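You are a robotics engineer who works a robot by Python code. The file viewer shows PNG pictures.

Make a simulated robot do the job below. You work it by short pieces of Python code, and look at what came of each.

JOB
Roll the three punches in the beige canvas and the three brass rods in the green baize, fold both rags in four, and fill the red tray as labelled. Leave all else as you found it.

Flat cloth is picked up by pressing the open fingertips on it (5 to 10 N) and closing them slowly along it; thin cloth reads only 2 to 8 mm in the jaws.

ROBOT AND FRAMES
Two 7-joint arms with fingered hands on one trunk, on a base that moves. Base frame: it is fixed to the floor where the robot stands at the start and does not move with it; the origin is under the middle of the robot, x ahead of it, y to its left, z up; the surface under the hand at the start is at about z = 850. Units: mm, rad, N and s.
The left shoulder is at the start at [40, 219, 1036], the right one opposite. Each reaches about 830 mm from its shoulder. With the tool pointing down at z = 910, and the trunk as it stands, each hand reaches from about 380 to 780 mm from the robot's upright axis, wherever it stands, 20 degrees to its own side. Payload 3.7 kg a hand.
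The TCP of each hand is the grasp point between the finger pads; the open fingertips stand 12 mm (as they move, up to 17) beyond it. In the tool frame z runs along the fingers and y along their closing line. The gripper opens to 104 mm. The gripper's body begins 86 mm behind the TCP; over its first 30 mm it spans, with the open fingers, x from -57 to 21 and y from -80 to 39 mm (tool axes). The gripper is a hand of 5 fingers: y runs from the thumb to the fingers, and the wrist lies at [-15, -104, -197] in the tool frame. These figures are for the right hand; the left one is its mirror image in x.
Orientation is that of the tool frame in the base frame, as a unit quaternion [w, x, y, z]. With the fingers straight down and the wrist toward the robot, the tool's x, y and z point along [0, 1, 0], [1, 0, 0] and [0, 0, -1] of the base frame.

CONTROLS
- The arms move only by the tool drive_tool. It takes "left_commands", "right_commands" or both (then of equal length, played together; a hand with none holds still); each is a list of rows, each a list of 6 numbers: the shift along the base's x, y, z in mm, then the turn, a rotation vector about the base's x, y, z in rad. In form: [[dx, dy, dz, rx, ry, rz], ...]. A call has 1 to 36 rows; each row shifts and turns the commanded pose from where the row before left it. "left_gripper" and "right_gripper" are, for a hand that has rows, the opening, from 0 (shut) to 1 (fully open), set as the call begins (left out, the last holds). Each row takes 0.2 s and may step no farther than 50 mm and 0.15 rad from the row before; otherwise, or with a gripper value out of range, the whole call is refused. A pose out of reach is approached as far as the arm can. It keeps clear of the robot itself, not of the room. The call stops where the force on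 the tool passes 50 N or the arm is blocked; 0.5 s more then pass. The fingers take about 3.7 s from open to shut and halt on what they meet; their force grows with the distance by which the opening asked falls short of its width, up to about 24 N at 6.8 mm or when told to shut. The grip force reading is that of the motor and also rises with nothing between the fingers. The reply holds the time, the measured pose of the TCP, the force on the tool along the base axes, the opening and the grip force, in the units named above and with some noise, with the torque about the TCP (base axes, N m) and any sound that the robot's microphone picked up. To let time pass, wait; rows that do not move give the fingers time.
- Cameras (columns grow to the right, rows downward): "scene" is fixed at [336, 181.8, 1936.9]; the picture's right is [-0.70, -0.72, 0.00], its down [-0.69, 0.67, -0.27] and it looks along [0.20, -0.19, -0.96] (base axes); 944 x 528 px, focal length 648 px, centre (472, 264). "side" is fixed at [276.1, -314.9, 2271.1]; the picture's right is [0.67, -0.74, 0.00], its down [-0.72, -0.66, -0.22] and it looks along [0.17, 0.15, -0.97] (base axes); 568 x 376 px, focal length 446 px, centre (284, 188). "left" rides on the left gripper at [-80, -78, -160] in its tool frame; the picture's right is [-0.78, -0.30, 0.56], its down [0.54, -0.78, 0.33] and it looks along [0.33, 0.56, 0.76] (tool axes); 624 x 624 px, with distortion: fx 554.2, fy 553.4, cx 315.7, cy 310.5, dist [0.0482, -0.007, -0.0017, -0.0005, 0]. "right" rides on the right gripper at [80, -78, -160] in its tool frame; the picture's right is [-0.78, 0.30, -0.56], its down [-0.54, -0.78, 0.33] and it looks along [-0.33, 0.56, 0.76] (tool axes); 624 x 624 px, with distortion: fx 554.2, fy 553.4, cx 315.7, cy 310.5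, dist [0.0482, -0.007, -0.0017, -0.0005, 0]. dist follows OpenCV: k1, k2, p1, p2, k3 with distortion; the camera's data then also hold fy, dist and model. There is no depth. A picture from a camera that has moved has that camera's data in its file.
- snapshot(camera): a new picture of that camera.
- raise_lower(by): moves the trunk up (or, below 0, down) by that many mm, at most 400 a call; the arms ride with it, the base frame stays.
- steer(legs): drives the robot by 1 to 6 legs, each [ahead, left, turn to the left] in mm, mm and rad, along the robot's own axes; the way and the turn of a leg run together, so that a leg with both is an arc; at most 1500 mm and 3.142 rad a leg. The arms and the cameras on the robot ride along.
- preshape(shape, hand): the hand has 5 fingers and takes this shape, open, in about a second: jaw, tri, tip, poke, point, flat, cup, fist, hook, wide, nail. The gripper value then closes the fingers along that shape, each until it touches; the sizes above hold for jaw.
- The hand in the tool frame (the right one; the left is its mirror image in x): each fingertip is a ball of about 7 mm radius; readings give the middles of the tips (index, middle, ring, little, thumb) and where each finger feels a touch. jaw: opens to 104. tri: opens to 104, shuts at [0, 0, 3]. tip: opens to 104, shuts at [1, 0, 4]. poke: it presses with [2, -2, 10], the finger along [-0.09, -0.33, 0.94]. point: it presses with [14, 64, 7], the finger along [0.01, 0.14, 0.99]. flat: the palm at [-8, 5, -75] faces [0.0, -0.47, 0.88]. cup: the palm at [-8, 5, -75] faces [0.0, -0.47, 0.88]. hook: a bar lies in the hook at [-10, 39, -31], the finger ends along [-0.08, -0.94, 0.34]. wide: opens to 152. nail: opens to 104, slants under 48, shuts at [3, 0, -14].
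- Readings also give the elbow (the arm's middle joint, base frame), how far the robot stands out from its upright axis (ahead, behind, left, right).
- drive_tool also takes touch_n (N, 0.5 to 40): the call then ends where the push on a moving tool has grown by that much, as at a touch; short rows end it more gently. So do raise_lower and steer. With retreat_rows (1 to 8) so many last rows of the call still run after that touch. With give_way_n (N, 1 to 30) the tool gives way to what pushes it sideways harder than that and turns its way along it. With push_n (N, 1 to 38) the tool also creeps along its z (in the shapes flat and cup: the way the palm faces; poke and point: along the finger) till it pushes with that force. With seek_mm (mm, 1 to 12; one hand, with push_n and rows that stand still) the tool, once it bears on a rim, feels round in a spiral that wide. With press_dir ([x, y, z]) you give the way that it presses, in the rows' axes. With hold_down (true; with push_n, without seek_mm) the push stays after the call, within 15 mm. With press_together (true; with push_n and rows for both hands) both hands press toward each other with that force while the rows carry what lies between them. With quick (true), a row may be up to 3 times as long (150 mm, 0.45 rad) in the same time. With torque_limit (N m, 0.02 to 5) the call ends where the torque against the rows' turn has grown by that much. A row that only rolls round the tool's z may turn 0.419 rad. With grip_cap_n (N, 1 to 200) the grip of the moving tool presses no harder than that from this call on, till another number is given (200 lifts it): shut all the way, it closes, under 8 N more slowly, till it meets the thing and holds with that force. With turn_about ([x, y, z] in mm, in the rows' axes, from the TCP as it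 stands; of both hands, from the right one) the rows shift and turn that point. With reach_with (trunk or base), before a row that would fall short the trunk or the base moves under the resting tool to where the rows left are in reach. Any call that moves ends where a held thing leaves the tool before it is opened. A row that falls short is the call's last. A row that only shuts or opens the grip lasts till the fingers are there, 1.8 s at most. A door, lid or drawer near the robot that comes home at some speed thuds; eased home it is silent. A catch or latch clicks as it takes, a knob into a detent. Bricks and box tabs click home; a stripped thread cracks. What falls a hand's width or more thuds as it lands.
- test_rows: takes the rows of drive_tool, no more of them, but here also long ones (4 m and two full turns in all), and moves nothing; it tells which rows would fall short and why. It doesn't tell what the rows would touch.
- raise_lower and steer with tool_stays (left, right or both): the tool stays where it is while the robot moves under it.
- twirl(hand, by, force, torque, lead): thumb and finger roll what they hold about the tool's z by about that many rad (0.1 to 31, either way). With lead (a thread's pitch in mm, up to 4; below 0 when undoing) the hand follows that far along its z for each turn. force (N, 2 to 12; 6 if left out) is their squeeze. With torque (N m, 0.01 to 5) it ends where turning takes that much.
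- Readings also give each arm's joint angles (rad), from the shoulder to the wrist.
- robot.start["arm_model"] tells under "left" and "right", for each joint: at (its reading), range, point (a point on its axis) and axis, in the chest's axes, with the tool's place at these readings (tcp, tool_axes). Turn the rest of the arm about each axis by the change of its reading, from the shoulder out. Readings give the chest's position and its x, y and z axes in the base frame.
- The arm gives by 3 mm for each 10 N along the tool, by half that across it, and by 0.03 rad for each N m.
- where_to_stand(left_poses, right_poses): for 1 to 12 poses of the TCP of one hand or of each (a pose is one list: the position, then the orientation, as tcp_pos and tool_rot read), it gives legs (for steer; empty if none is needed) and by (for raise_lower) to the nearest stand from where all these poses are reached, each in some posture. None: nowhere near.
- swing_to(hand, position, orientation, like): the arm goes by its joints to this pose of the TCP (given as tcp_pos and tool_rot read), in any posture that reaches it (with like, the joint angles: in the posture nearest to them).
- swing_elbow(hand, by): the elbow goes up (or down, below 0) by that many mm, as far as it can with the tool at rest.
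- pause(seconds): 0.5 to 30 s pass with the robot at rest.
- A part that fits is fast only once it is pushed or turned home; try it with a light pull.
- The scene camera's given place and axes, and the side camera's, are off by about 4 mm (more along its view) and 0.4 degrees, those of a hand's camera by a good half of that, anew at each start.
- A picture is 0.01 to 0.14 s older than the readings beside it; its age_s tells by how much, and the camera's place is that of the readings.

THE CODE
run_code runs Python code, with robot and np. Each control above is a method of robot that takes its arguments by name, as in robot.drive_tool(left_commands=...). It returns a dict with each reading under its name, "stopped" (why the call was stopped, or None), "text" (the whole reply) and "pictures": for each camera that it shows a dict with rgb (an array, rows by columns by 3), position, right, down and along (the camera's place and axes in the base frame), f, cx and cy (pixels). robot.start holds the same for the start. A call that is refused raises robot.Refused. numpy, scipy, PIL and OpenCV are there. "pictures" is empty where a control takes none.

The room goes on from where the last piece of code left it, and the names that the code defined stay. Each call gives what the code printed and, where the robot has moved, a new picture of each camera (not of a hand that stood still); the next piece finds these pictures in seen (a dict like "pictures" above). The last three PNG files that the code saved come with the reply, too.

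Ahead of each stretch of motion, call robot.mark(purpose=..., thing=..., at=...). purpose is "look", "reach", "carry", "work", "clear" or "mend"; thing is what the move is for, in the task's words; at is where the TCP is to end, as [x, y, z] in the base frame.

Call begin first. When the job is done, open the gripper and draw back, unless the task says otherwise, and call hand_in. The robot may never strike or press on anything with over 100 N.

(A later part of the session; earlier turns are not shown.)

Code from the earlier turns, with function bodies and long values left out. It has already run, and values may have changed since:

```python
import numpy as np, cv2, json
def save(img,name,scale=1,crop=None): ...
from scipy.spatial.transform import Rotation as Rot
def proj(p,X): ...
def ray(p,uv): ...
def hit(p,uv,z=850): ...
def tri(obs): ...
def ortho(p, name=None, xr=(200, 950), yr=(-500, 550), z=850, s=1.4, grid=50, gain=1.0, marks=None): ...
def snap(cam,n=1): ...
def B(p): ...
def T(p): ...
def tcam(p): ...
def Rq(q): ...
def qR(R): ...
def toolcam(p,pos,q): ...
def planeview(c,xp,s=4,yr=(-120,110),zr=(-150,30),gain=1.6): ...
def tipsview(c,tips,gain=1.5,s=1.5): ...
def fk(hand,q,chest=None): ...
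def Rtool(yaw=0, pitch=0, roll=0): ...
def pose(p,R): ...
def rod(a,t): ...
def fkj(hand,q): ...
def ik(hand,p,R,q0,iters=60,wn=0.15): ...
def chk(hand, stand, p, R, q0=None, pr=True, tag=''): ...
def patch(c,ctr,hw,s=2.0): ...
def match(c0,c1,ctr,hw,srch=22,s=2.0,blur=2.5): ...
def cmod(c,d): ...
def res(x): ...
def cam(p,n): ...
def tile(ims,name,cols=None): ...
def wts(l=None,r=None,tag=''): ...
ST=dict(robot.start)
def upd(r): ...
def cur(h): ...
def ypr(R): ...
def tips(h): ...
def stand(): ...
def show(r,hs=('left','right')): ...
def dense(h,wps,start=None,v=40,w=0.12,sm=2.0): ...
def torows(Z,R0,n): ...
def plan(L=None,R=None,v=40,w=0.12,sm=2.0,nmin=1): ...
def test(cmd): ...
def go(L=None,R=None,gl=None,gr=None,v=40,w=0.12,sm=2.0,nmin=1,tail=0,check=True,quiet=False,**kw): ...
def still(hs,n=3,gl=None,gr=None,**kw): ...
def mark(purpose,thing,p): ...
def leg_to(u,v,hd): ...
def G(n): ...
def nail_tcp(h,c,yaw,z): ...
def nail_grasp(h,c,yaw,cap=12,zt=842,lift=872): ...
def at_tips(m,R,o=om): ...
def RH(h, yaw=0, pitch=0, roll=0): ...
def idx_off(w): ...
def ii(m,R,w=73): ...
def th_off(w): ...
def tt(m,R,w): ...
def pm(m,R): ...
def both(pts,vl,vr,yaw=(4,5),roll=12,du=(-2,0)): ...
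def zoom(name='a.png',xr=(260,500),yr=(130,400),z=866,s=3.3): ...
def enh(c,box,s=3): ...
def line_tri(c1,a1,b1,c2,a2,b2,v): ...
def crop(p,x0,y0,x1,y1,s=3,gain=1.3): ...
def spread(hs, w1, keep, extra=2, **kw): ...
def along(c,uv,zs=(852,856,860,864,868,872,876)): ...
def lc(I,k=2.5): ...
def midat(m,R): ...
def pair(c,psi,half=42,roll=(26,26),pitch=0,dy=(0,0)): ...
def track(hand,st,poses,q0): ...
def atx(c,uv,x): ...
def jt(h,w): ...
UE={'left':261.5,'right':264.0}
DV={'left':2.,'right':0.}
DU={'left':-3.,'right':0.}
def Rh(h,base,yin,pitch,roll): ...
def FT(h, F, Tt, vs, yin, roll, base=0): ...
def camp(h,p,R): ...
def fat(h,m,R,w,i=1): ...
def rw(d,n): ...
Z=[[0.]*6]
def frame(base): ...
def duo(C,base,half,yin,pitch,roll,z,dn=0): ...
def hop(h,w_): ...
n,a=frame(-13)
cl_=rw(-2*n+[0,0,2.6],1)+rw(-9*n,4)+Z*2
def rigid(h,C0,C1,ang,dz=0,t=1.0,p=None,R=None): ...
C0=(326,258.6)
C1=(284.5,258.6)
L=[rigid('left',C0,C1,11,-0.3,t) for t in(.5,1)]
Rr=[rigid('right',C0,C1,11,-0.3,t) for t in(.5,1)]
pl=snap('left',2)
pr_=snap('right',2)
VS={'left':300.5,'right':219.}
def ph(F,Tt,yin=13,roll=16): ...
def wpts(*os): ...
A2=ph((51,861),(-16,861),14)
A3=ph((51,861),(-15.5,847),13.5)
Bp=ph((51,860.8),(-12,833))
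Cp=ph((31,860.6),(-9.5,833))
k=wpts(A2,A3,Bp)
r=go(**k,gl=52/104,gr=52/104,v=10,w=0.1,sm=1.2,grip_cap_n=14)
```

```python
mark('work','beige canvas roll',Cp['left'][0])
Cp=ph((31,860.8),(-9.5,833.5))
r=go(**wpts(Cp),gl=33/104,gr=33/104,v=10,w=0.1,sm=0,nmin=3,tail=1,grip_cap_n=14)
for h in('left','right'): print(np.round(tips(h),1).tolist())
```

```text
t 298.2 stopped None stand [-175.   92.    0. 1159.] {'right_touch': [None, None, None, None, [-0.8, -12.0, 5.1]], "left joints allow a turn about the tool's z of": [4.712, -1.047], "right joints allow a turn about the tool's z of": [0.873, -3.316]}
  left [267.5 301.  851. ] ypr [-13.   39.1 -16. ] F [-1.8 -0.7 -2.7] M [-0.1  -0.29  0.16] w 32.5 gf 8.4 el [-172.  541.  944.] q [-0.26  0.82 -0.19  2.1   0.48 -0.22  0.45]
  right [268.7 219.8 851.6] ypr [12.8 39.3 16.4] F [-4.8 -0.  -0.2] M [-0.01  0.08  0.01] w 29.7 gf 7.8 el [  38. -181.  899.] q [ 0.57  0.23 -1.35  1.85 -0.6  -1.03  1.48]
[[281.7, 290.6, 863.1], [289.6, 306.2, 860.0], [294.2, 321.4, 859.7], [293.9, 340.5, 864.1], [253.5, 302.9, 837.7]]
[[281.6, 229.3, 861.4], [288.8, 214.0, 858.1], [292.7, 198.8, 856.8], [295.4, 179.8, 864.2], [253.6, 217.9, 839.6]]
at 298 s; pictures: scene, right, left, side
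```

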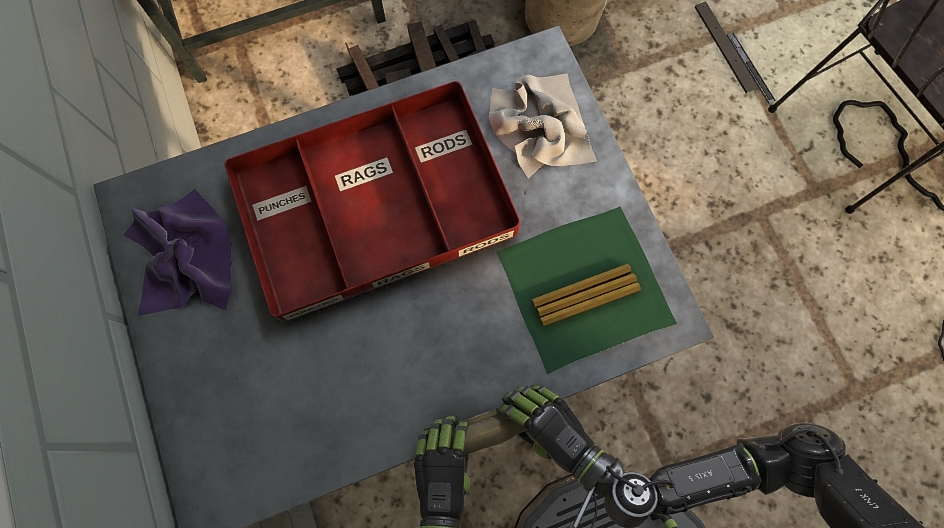

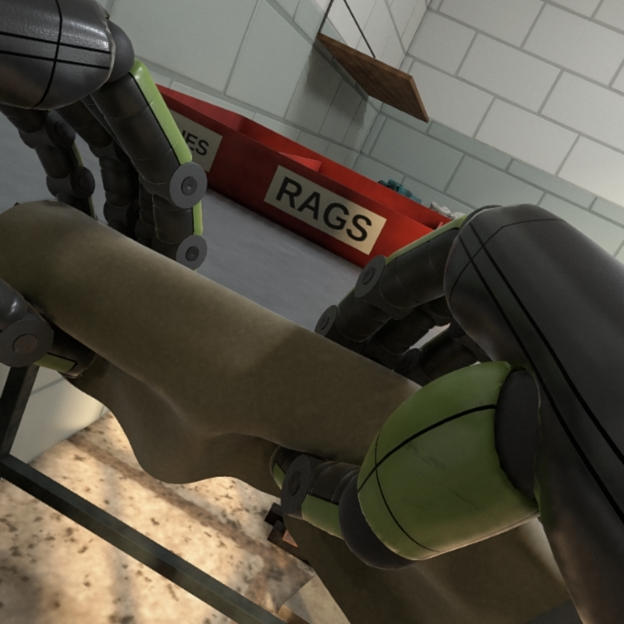

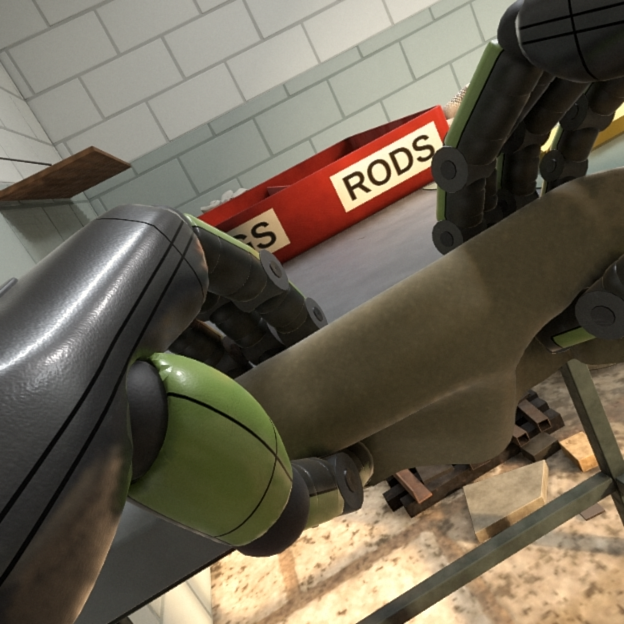

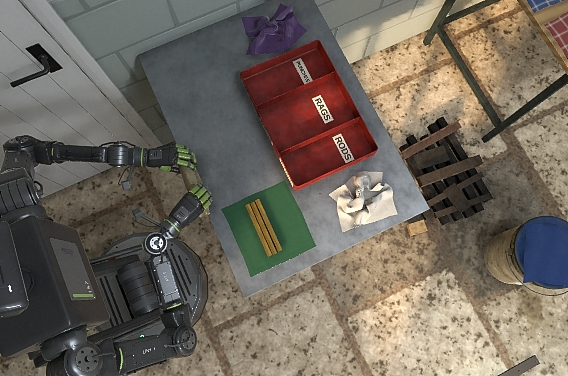

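```python
def at_th(h,Tt,pitch,w,yin=12,roll=16):
    R=Rh(h,0,yin,pitch,roll); t=jt(h,w)@R.T
    return np.array([UE[h]+Tt[0]-t[4,0],VS[h]+0.5,Tt[1]-t[4,2]]),R
seq=[((-11,839),47,16),((-13,843),52,8),((-22,848),52,6)]
L=[at_th('left',*s)+(-2,) for s in seq]; Rr=[at_th('right',*s)+(-2,) for s in seq]
for (p,R,_),s in zip(Rr,seq): print(np.round(p,1),np.round(jt('right',s[2])@R.T+p).tolist())
mark('work','beige canvas roll',L[-1][0])
r=go(L=L,R=Rr,gl=0,gr=0,sm=1,tail=2,grip_cap_n=20)
for h in('left','right'): print(np.round(tips(h),1).tolist(),ST[h+'_fingertips'])
```

```text
[262.  219.5 852.5] [[272.0, 229.0, 862.0], [279.0, 214.0, 859.0], [284.0, 197.0, 859.0], [281.0, 178.0, 865.0], [253.0, 218.0, 839.0]]
[256.4 219.5 854.1] [[263.0, 228.0, 861.0], [270.0, 213.0, 859.0], [275.0, 196.0, 859.0], [273.0, 178.0, 864.0], [251.0, 219.0, 843.0]]
[246.8 219.5 858.3] [[253.0, 228.0, 865.0], [260.0, 213.0, 862.0], [265.0, 196.0, 862.0], [262.0, 178.0, 867.0], [242.0, 219.0, 848.0]]
t 300.7 stopped None stand [-175.   92.    0. 1159.] {'left_mean force': [-0.58, -0.55, -4.35], 'left_touch': [[-7.6, 8.7, 1.6], None, None, None, None], 'right_mean force': [-0.24, -0.68, -2.58], "left joints allow a turn about the tool's z of": [4.189, -0.873], "right joints allow a turn about the tool's z of": [0.873, -2.793]}
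  left [246.  301.6 857.9] ypr [-11.7  52.1 -16. ] F [-0.2 -0.4 -4.1] M [-0.23 -0.34  0.34] w 13.3 gf 18.1 el [-217.  516.  931.] q [-0.43  0.71 -0.12  2.08  0.38  0.09  0.36]
  right [250.  218.8 858. ] ypr [11.9 52.3 16. ] F [-0.  -1.3 -2.6] M [0.04 0.04 0.01] w 16.8 gf 20.5 el [  12. -183.  883.] q [ 0.48  0.24 -1.42  1.82 -1.02 -1.02  1.65]
[[254.8, 293.1, 867.3], [256.5, 310.0, 861.1], [265.7, 325.1, 866.5], [261.1, 344.1, 866.3], [240.1, 300.5, 850.4]] [[-5.6, 13.8, 4.1], [11.3, 7.8, 1.7], [27.7, 15.7, -1.5], [42.9, 10.4, -12.6], [-2.1, -9.3, 0.9]]
[[258.9, 227.5, 868.9], [261.9, 210.8, 863.0], [266.9, 196.1, 863.1], [266.6, 177.1, 867.6], [243.2, 218.8, 848.6]] [[6.0, 15.1, 3.5], [-11.2, 10.1, 1.9], [-26.4, 11.3, -1.0], [-42.6, 12.3, -12.0], [1.2, -11.5, 0.9]]
at 301 s; pictures: scene, right, left, side
```

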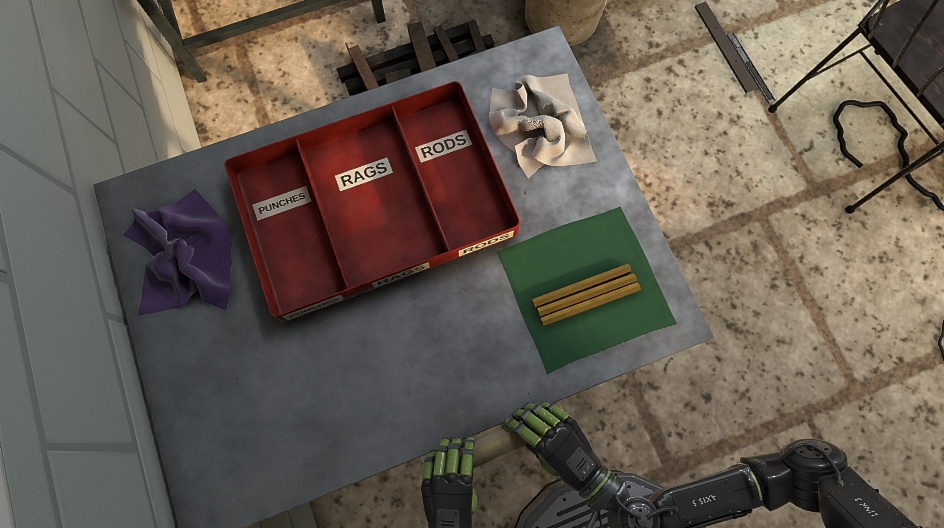

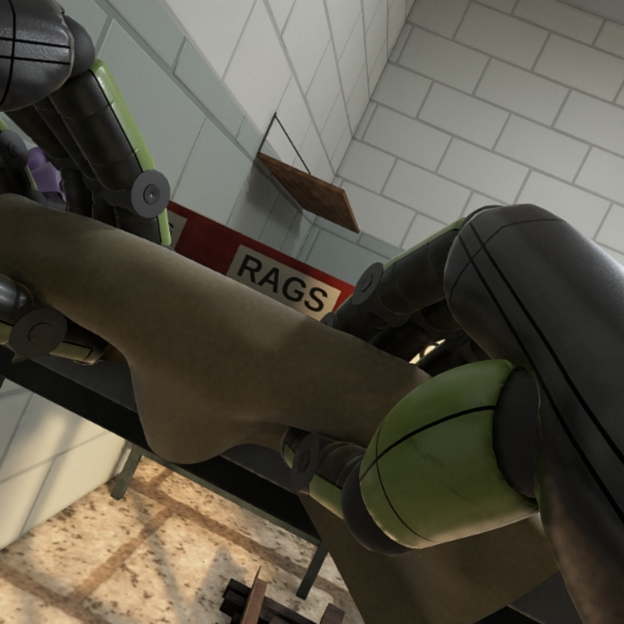

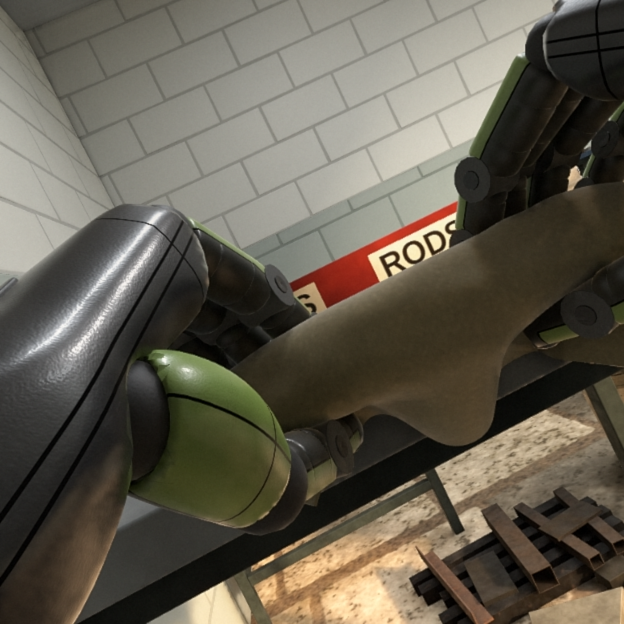

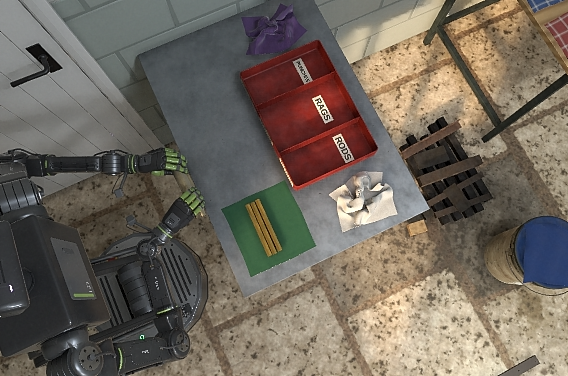

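```python
def mid2():
    return (cur('left')[0]-[DU['left'],DV['left'],0]+cur('right')[0])/2
def duo2(C,base,half,yin,pitch,roll):
    # C: middle between the two TCPs (scene frame); relative pose set at pitch 0, then pitched rigidly about the roll's axis
    n,a=frame(base); o=[]
    for h,s in(('left',1),('right',-1)):
        R=Rot.from_euler('z',base,degrees=True).as_matrix()@Rot.from_euler('y',-pitch,degrees=True).as_matrix()@Rh(h,0,yin,0,roll)
        o.append((np.array(C,float)+[DU[h],DV[h],0]+s*half*a,R))
    return o
print(mid2(), cur('left')[0]-cur('right')[0])
for h in('left','right'): print(ypr(Rot.from_euler('y',52,degrees=True).as_matrix()@cur(h)[1]))
c=mid2()
W=[duo2(c+[-3,0,28],0,40.4,7.5,52,25.3),duo2([275,235,930],0,40.6,9,36,23.5),duo2([310,110,975],0,41,12,8,20)]
kw=dict(L=[w_[0] for w_ in W],R=[w_[1] for w_ in W])
for k in kw: kw[k][0]+=(14,)
print(test(plan(**kw,v=24,w=0.09)))
ps=snap('side',2); tile([ortho(cam(ps,'side'),None,xr=(-650,350),yr=(-400,600),z=z,s=0.9,grid=100,gain=1.4) for z in(150,300)],'a.png',2)
```

```text
[249.47480094 259.18214408 857.95      ] [-3.99312139 82.83148545 -0.1       ]
[ -7.2   0.7 -25.2]
[ 7.3  0.9 25.4]
every row is in reach
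at 301 s; pictures: scene, side, a.png
```

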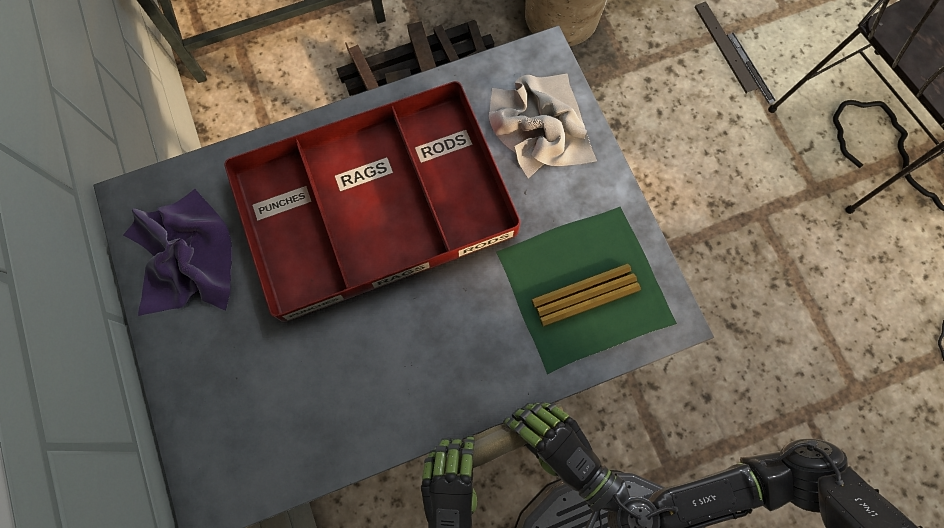

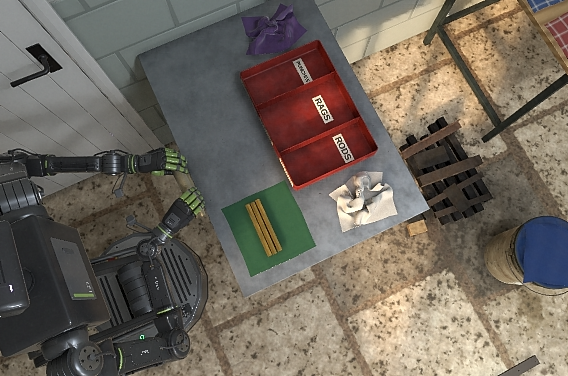

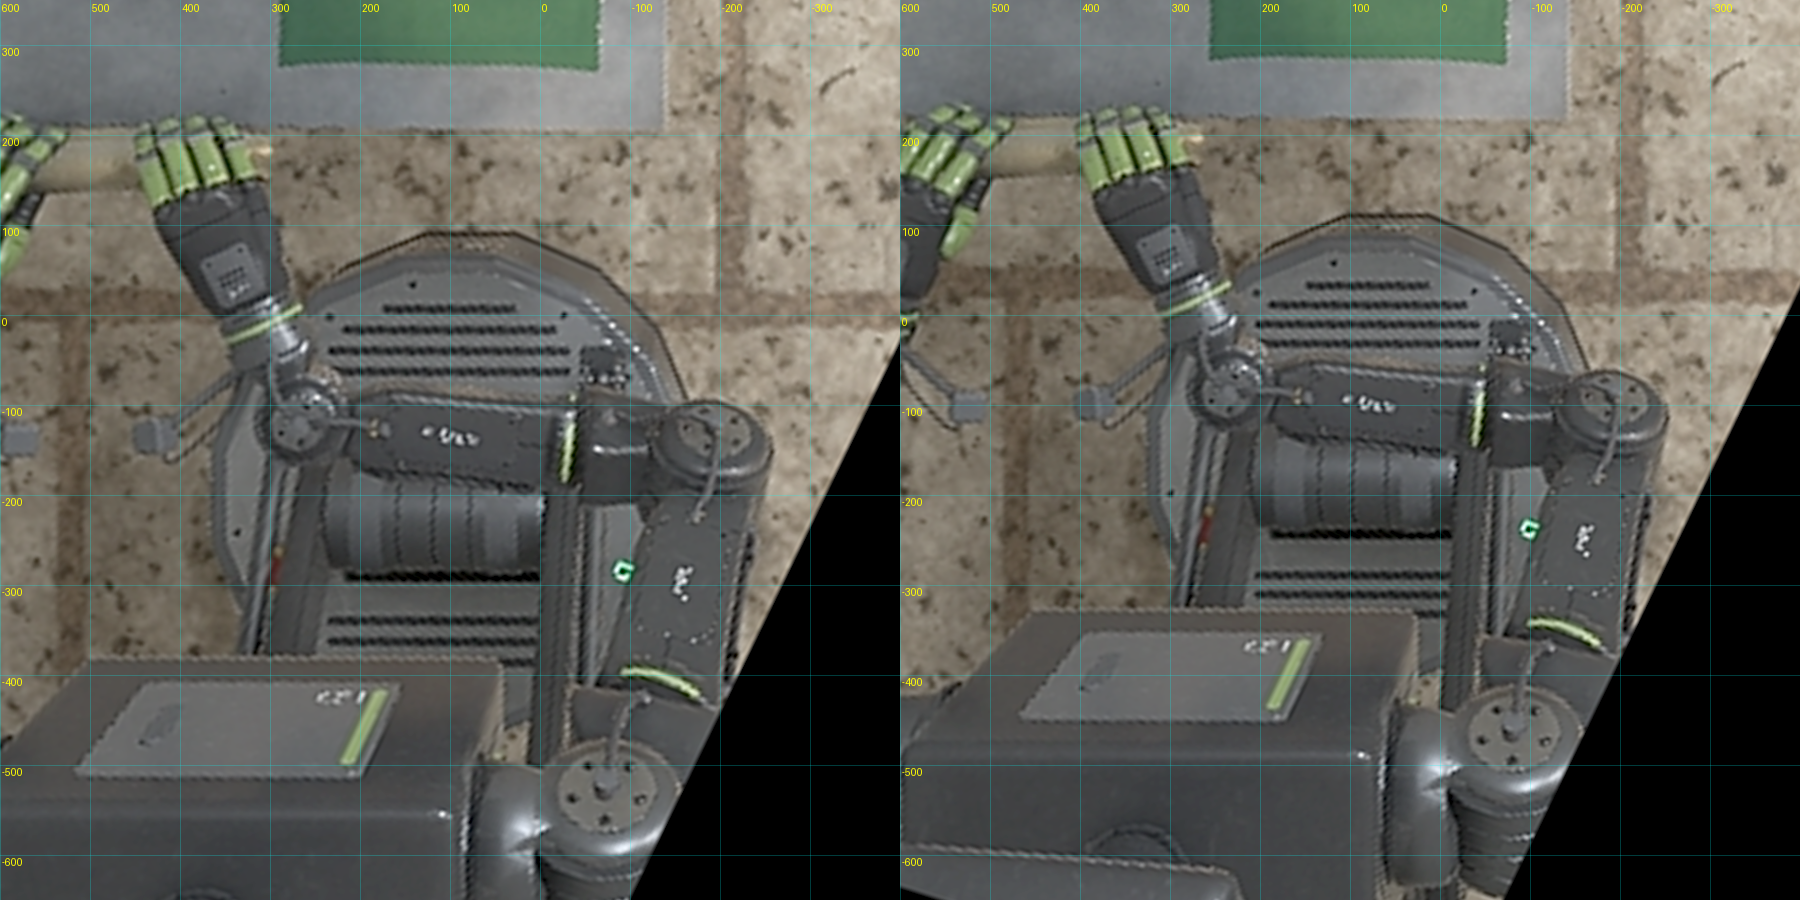

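```python
mark('carry','beige canvas roll',[640,453,875])
r=go(**kw,v=24,w=0.09,sm=2.5)
for h in('left','right'): print(ST[h+'_fingertips'])
pl=snap('left',2); pr_=snap('right',2)
tile([crop(pl,100,100,624,624,s=1.8,gain=1.6),crop(pr_,0,100,524,624,s=1.8,gain=1.6)],'d.png',2)
```

```text
t 304.7 stopped None stand [-175.   92.    0. 1159.] {'left_touch': [[-8.7, 18.4, -18.8], None, None, None, None], 'right_touch': [[8.9, 19.8, -17.3], None, None, None, None], "left joints allow a turn about the tool's z of": [3.665, -2.094], "right joints allow a turn about the tool's z of": [1.92, -3.665]}
  left [307.1 151.6 975.6] ypr [-12.2   7.8 -18.4] F [-1.3  2.4 -2.2] M [-0.1  -0.05  0.19] w 9.4 gf 20.6 el [ 68. 429. 945.] q [ 0.7   0.41 -0.53  2.12  0.64 -1.57  0.76]
  right [310.4  66.8 975.3] ypr [12.2  7.6 18.5] F [ 1.2 -2.4 -2.7] M [ 0.07  0.05 -0.22] w 14.0 gf 19.6 el [ 100. -273. 1002.] q [ 0.94  0.52 -0.87  2.07  0.7  -1.42  1.03]
[[-5.0, 13.0, 4.3], [10.9, 4.8, 1.0], [28.1, 5.2, -1.9], [43.4, 6.4, -12.7], [-1.5, -7.1, 1.1]]
[[5.9, 16.2, 3.6], [-11.1, 7.1, 0.8], [-27.3, 4.7, -0.8], [-42.7, 9.5, -12.3], [1.8, -9.5, 0.0]]
at 305 s; pictures: scene, right, left, side, d.png
```

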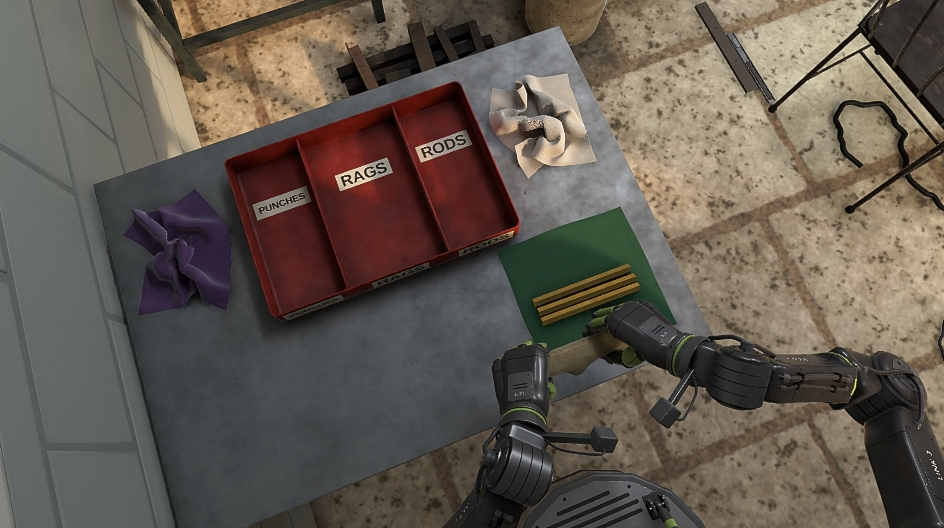

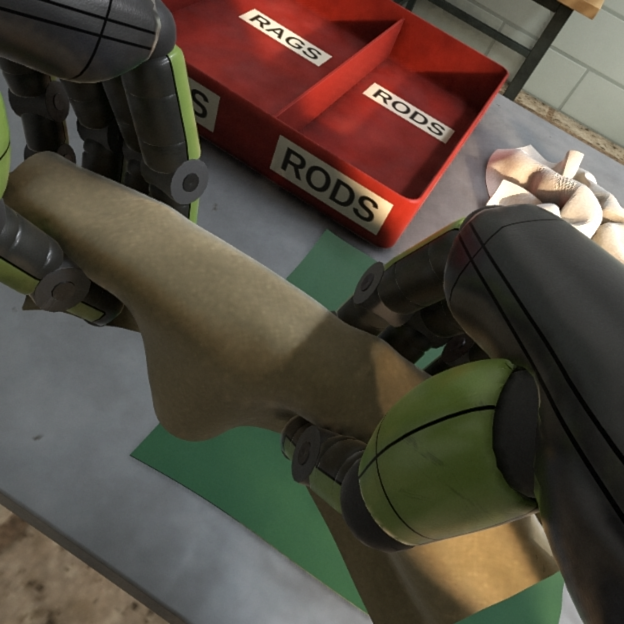

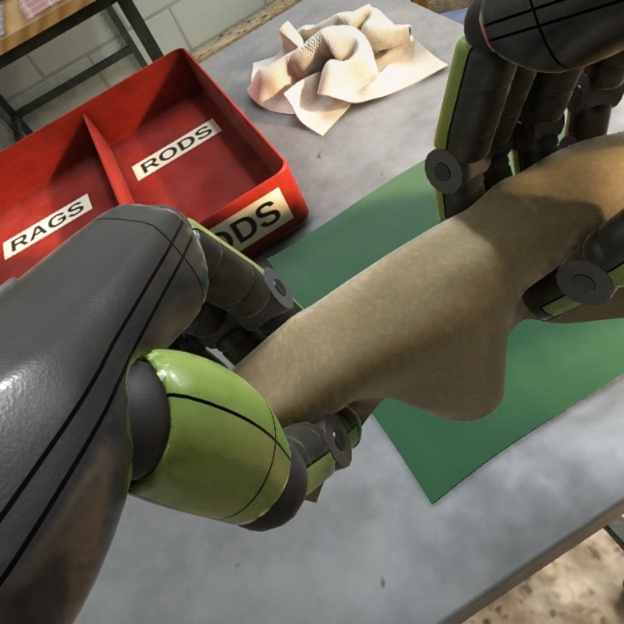

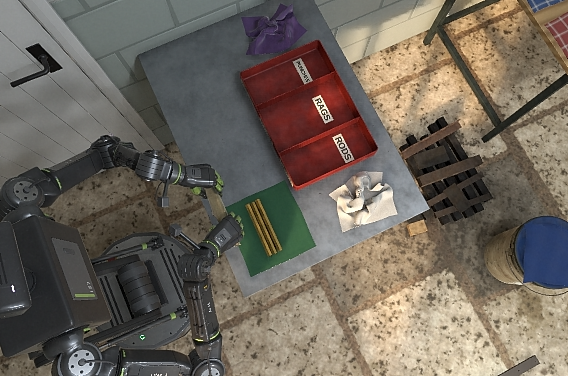

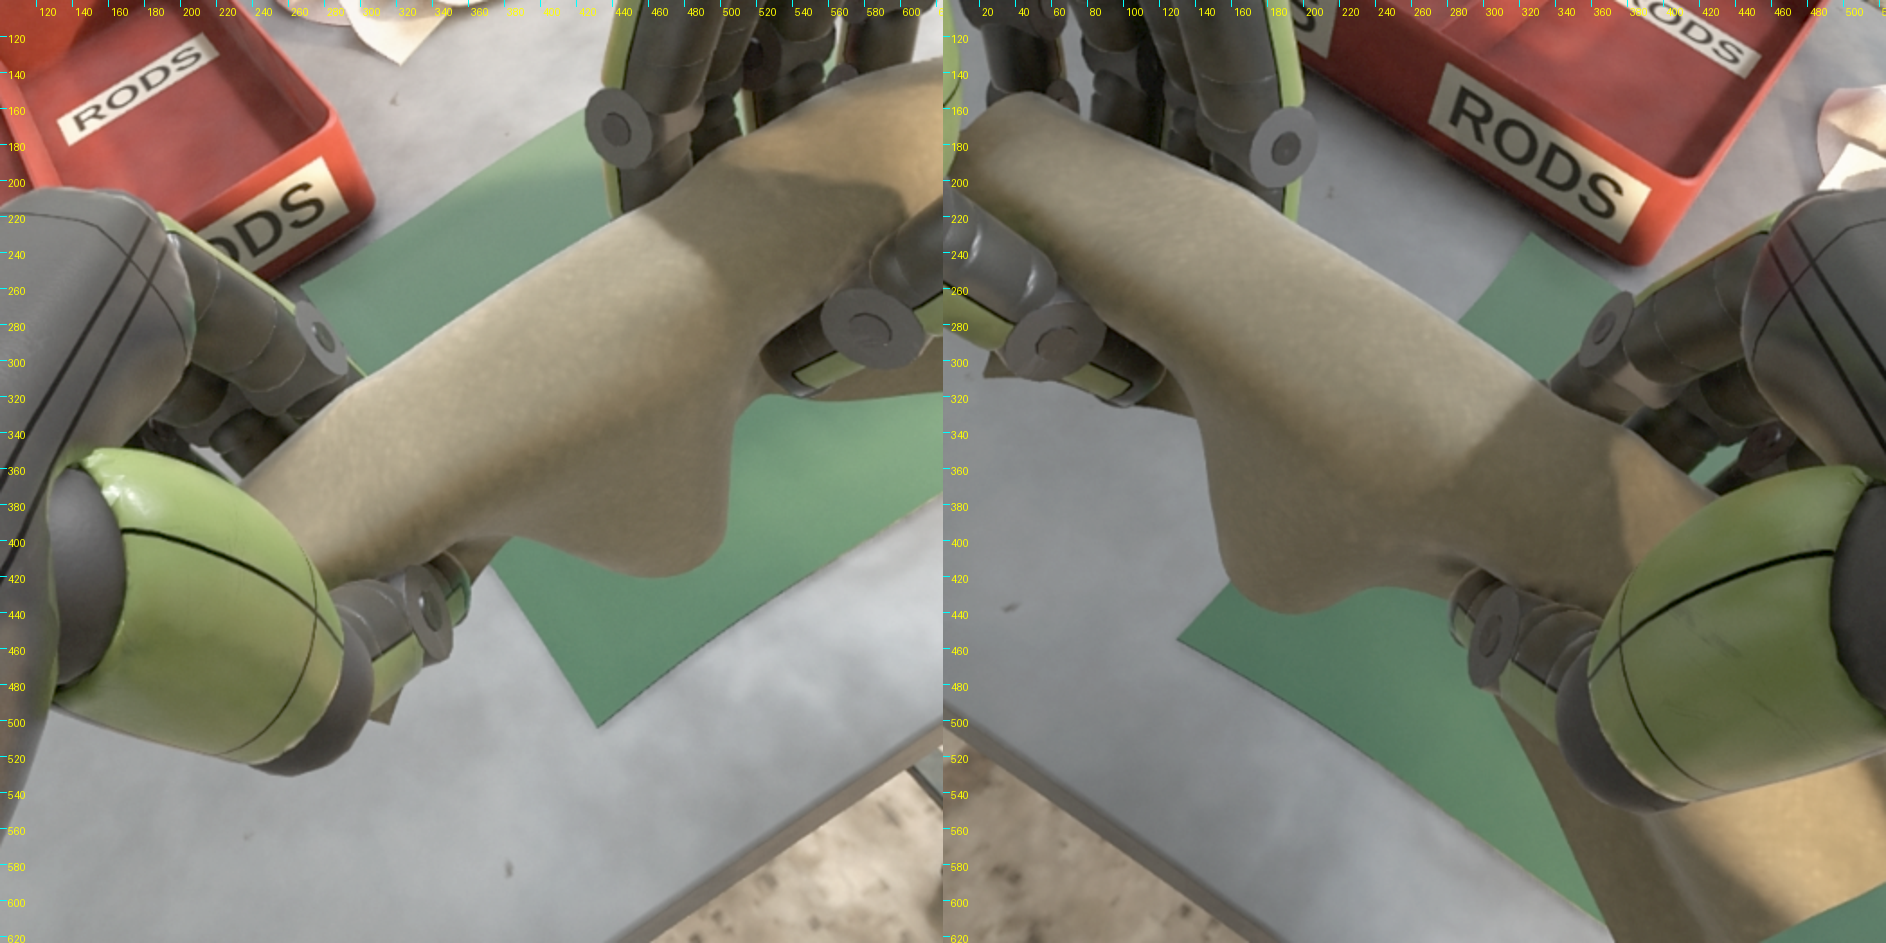

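```python
leg=leg_to(168,178,43); print(leg)
r=upd(robot.steer(legs=[leg])); show(r); print(r['text'][:200]); print(ST['stands out'])
ortho(cam(snap('scene',2),'scene'),'a.png',xr=(200,950),yr=(-200,800),s=1.2,gain=1.2,z=900)
```

```text
[359.1423895925029, -47.009387424089965, 0.7480284844148205]
t 317.7 stopped None stand [ 159.  173.   43. 1159.] {'left_touch': [[-9.4, 18.5, -19.6], None, None, None, None], 'right_touch': [[10.3, 20.1, -14.6], None, None, None, None]}
  left [469.6 550.2 975.5] ypr [ 31.3   8.  -18.6] F [-2.9  0.4 -2.4] M [-0.03 -0.17  0.17] w 9.4 gf 20.0 el [105. 586. 944.] q [ 0.7   0.41 -0.53  2.12  0.64 -1.56  0.75]
  right [531.1 491.2 975.1] ypr [55.3  7.7 18.4] F [ 2.4 -0.8 -3. ] M [ 0.07  0.08 -0.26] w 12.6 gf 19.5 el [ 611.  100. 1002.] q [ 0.94  0.52 -0.87  2.07  0.7  -1.42  1.03]
t: 317.7
left_tcp_pos: [642.7, 332.0, 975.5]
left_tool_rot: [0.167, 0.647, 0.742, -0.052]
left_force: [-2.5, 1.5, -2.4]
left_moment: [-0.09, -0.15, 0.17]
left_grip_width: 9.4
left_grasp_force: 20.0
le
[540.0, 350.0, 410.0, 440.0]
at 318 s; pictures: scene, right, left, side, a.png
```

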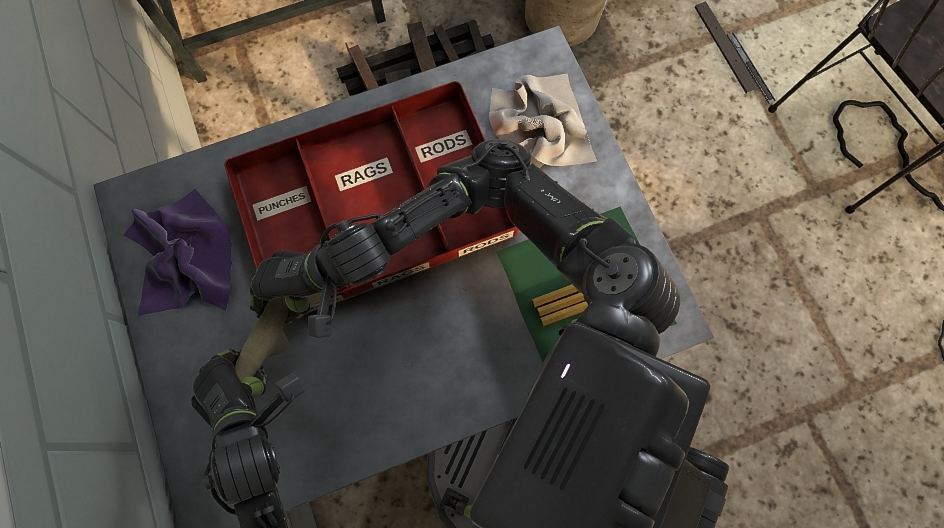

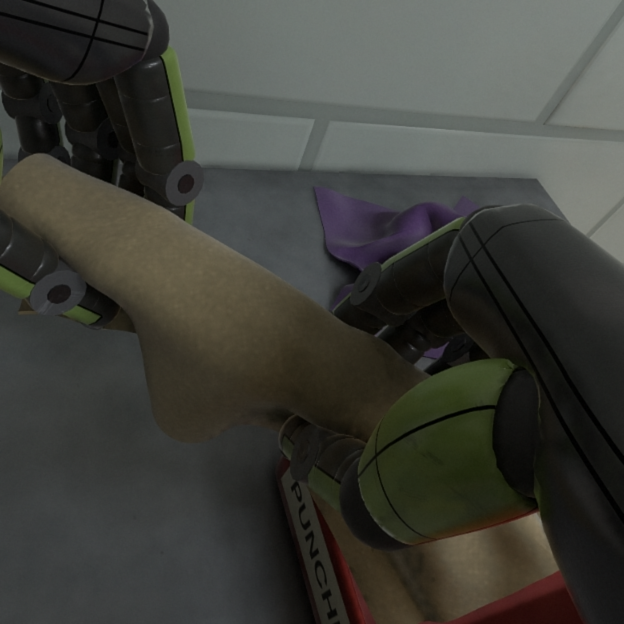

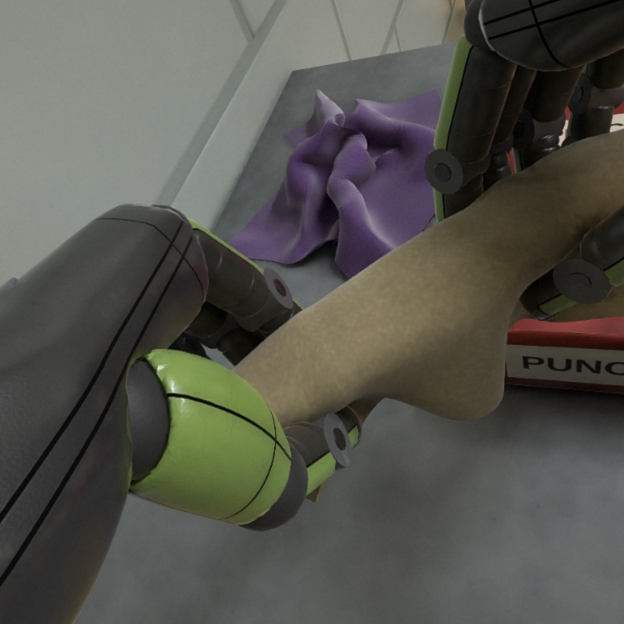

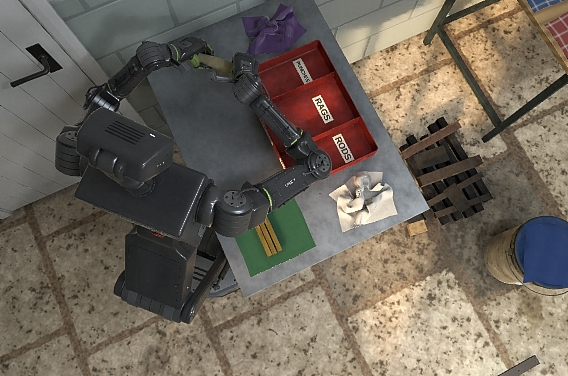

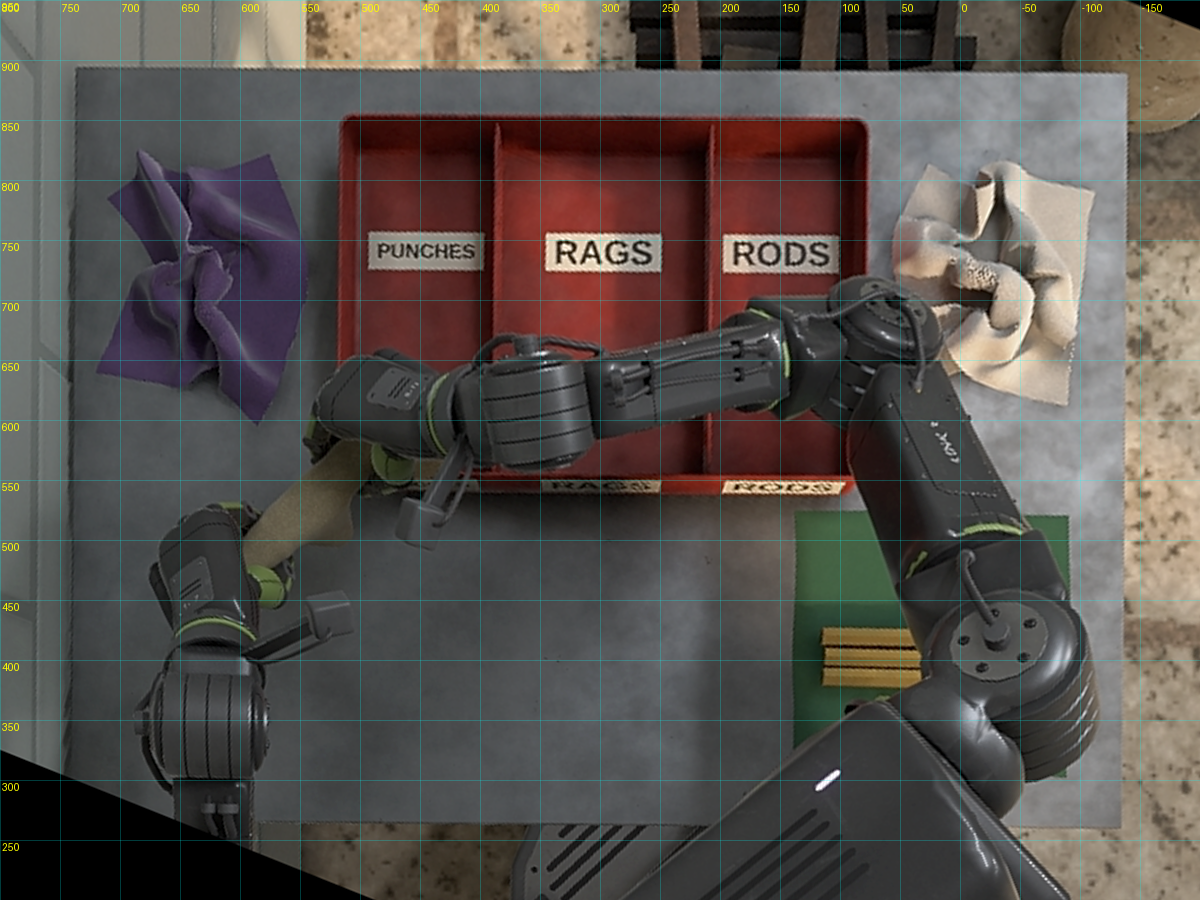

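```python
def rig2(C1,ang,dpitch=0,ts=(1,),base_now=None):
    # move both hands rigidly: middle of the TCPs to C1, turn by ang about z, pitch by dpitch about the line between them
    (pl_,Rl),(pr__,Rr_)=cur('left'),cur('right'); C0=(pl_+pr__)/2; a=(pl_-pr__); a[2]=0; a/=np.linalg.norm(a)
    L=[];R=[]
    for t in ts:
        Q=Rot.from_euler('z',ang*t,degrees=True).as_matrix()@Rot.from_rotvec(-a*np.radians(dpitch*t)).as_matrix()
        c=C0+(np.array(C1,float)-C0)*t
        L.append((c+Q@(pl_-C0),Q@Rl)); R.append((c+Q@(pr__-C0),Q@Rr_))
    return dict(L=L,R=R)
d=cur('left')[0]-cur('right')[0]; print('hand line yaw',np.degrees(np.arctan2(-d[0],d[1])), 'mean hand yaw',(ypr(cur('left')[1])[0]+ypr(cur('right')[1])[0])/2)
k=rig2([686,470,962],46,5,ts=(.25,.5,.75,1))
for h,K in(('left','L'),('right','R')):
    o=track(h,stand(),k[K],np.array(ST[h+'_joint angles'])); print(h,[ (round(x[0],1),round(x[1],2)) for x in o],np.round(o[-1][2]),np.round(o[-1][3],2))
k2={K:k[K]+[(k[K][-1][0]+[0,-8,-94],k[K][-1][1])] for K in k}
print(test(plan(**k2,v=22,w=0.08)))
```

```text
hand line yaw 46.14883899758485 mean hand yaw 43.3
left [(np.float64(0.0), np.float64(0.45)), (np.float64(0.0), np.float64(0.37)), (np.float64(0.0), np.float64(0.3)), (np.float64(0.0), np.float64(0.26))] [ 309.  526. 1126.] [ 1.46 -0.14 -1.58  1.34  0.57 -1.72  2.08]
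right [(np.float64(0.0), np.float64(0.64)), (np.float64(0.0), np.float64(0.89)), (np.float64(0.0), np.float64(0.84)), (np.float64(0.0), np.float64(0.61))] [ 632.  133. 1077.] [ 1.23  0.48 -0.8   0.79  1.76 -1.4  -0.81]
every row is in reach
at 318 s; pictures: scene, side
```

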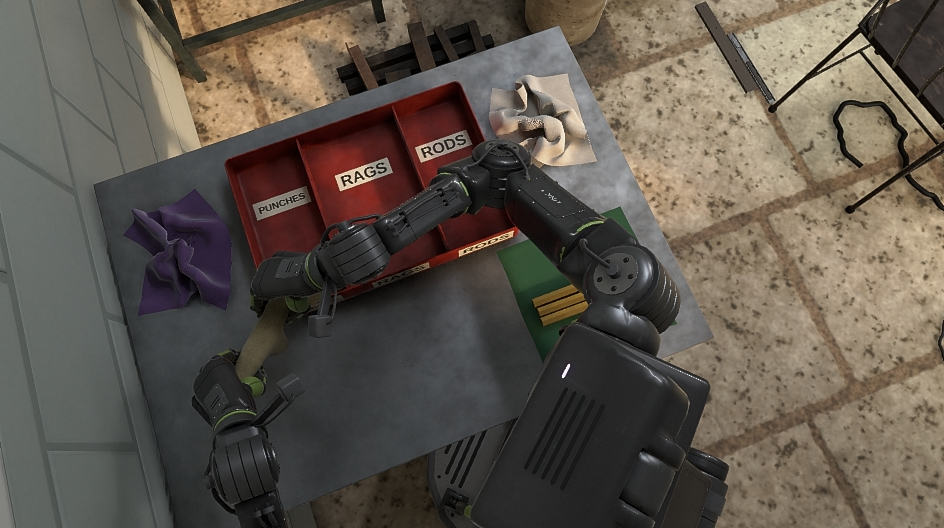

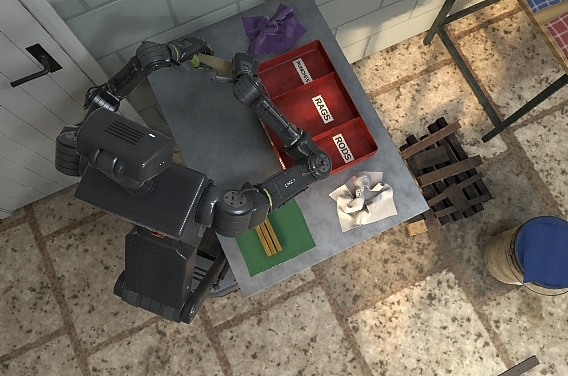

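```python
k=rig2([686,472,965],46.3,5,ts=(.25,.5,.75,1))
k2={K:k[K]+[(k[K][-1][0]+[0,0,-45],k[K][-1][1],14)] for K in k}
r=go(**k2,v=22,w=0.08,sm=2.5)
for h in('left','right'): print(np.round(tips(h),1).tolist())
pl=snap('left',2); pr_=snap('right',2); cl=cam(pl,'left'); cr=cam(pr_,'right')
tile([ortho(c,None,xr=(530,870),yr=(340,560),z=902,s=2.6,grid=20,gain=1.7,marks=list(tips('left'))+list(tips('right'))) for c in (cl,cr,cam(snap('scene',2),'scene'))],'b.png',3)
```

```text
t 321.9 stopped None stand [ 159.  173.   43. 1159.] {'left_touch': [[-10.4, 19.3, -20.2], None, None, None, [-4.0, -11.2, -24.7]], 'right_touch': [[9.1, 18.6, -16.3], None, None, None, None], "left joints allow a turn about the tool's z of": [1.745, -0.698], "right joints allow a turn about the tool's z of": [2.618, -0.175]}
  left [644.1 469.5 919.4] ypr [ 77.4  12.8 -17.2] F [-1.5 -0.6 -3.3] M [ 0.11 -0.14  0.24] w 8.4 gf 19.9 el [ 296.  504. 1034.] q [ 1.14 -0.17 -1.33  1.33  0.14 -1.77  1.87]
  right [729.8 473.9 919.2] ypr [101.2  12.8  17.9] F [ 1.6 -0.1 -2.3] M [-0.01  0.06 -0.22] w 12.2 gf 19.9 el [ 625.  135. 1050.] q [ 1.13  0.46 -0.7   0.8   1.68 -1.38 -0.86]
[[653.3, 481.7, 920.5], [636.3, 476.1, 916.3], [618.4, 477.4, 913.4], [601.7, 485.6, 920.3], [646.0, 462.7, 917.3]]
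[[720.1, 487.4, 920.7], [738.4, 483.6, 916.7], [754.1, 484.8, 912.7], [772.1, 491.9, 919.6], [729.1, 465.0, 917.7]]
at 322 s; pictures: scene, right, left, side, b.png
```

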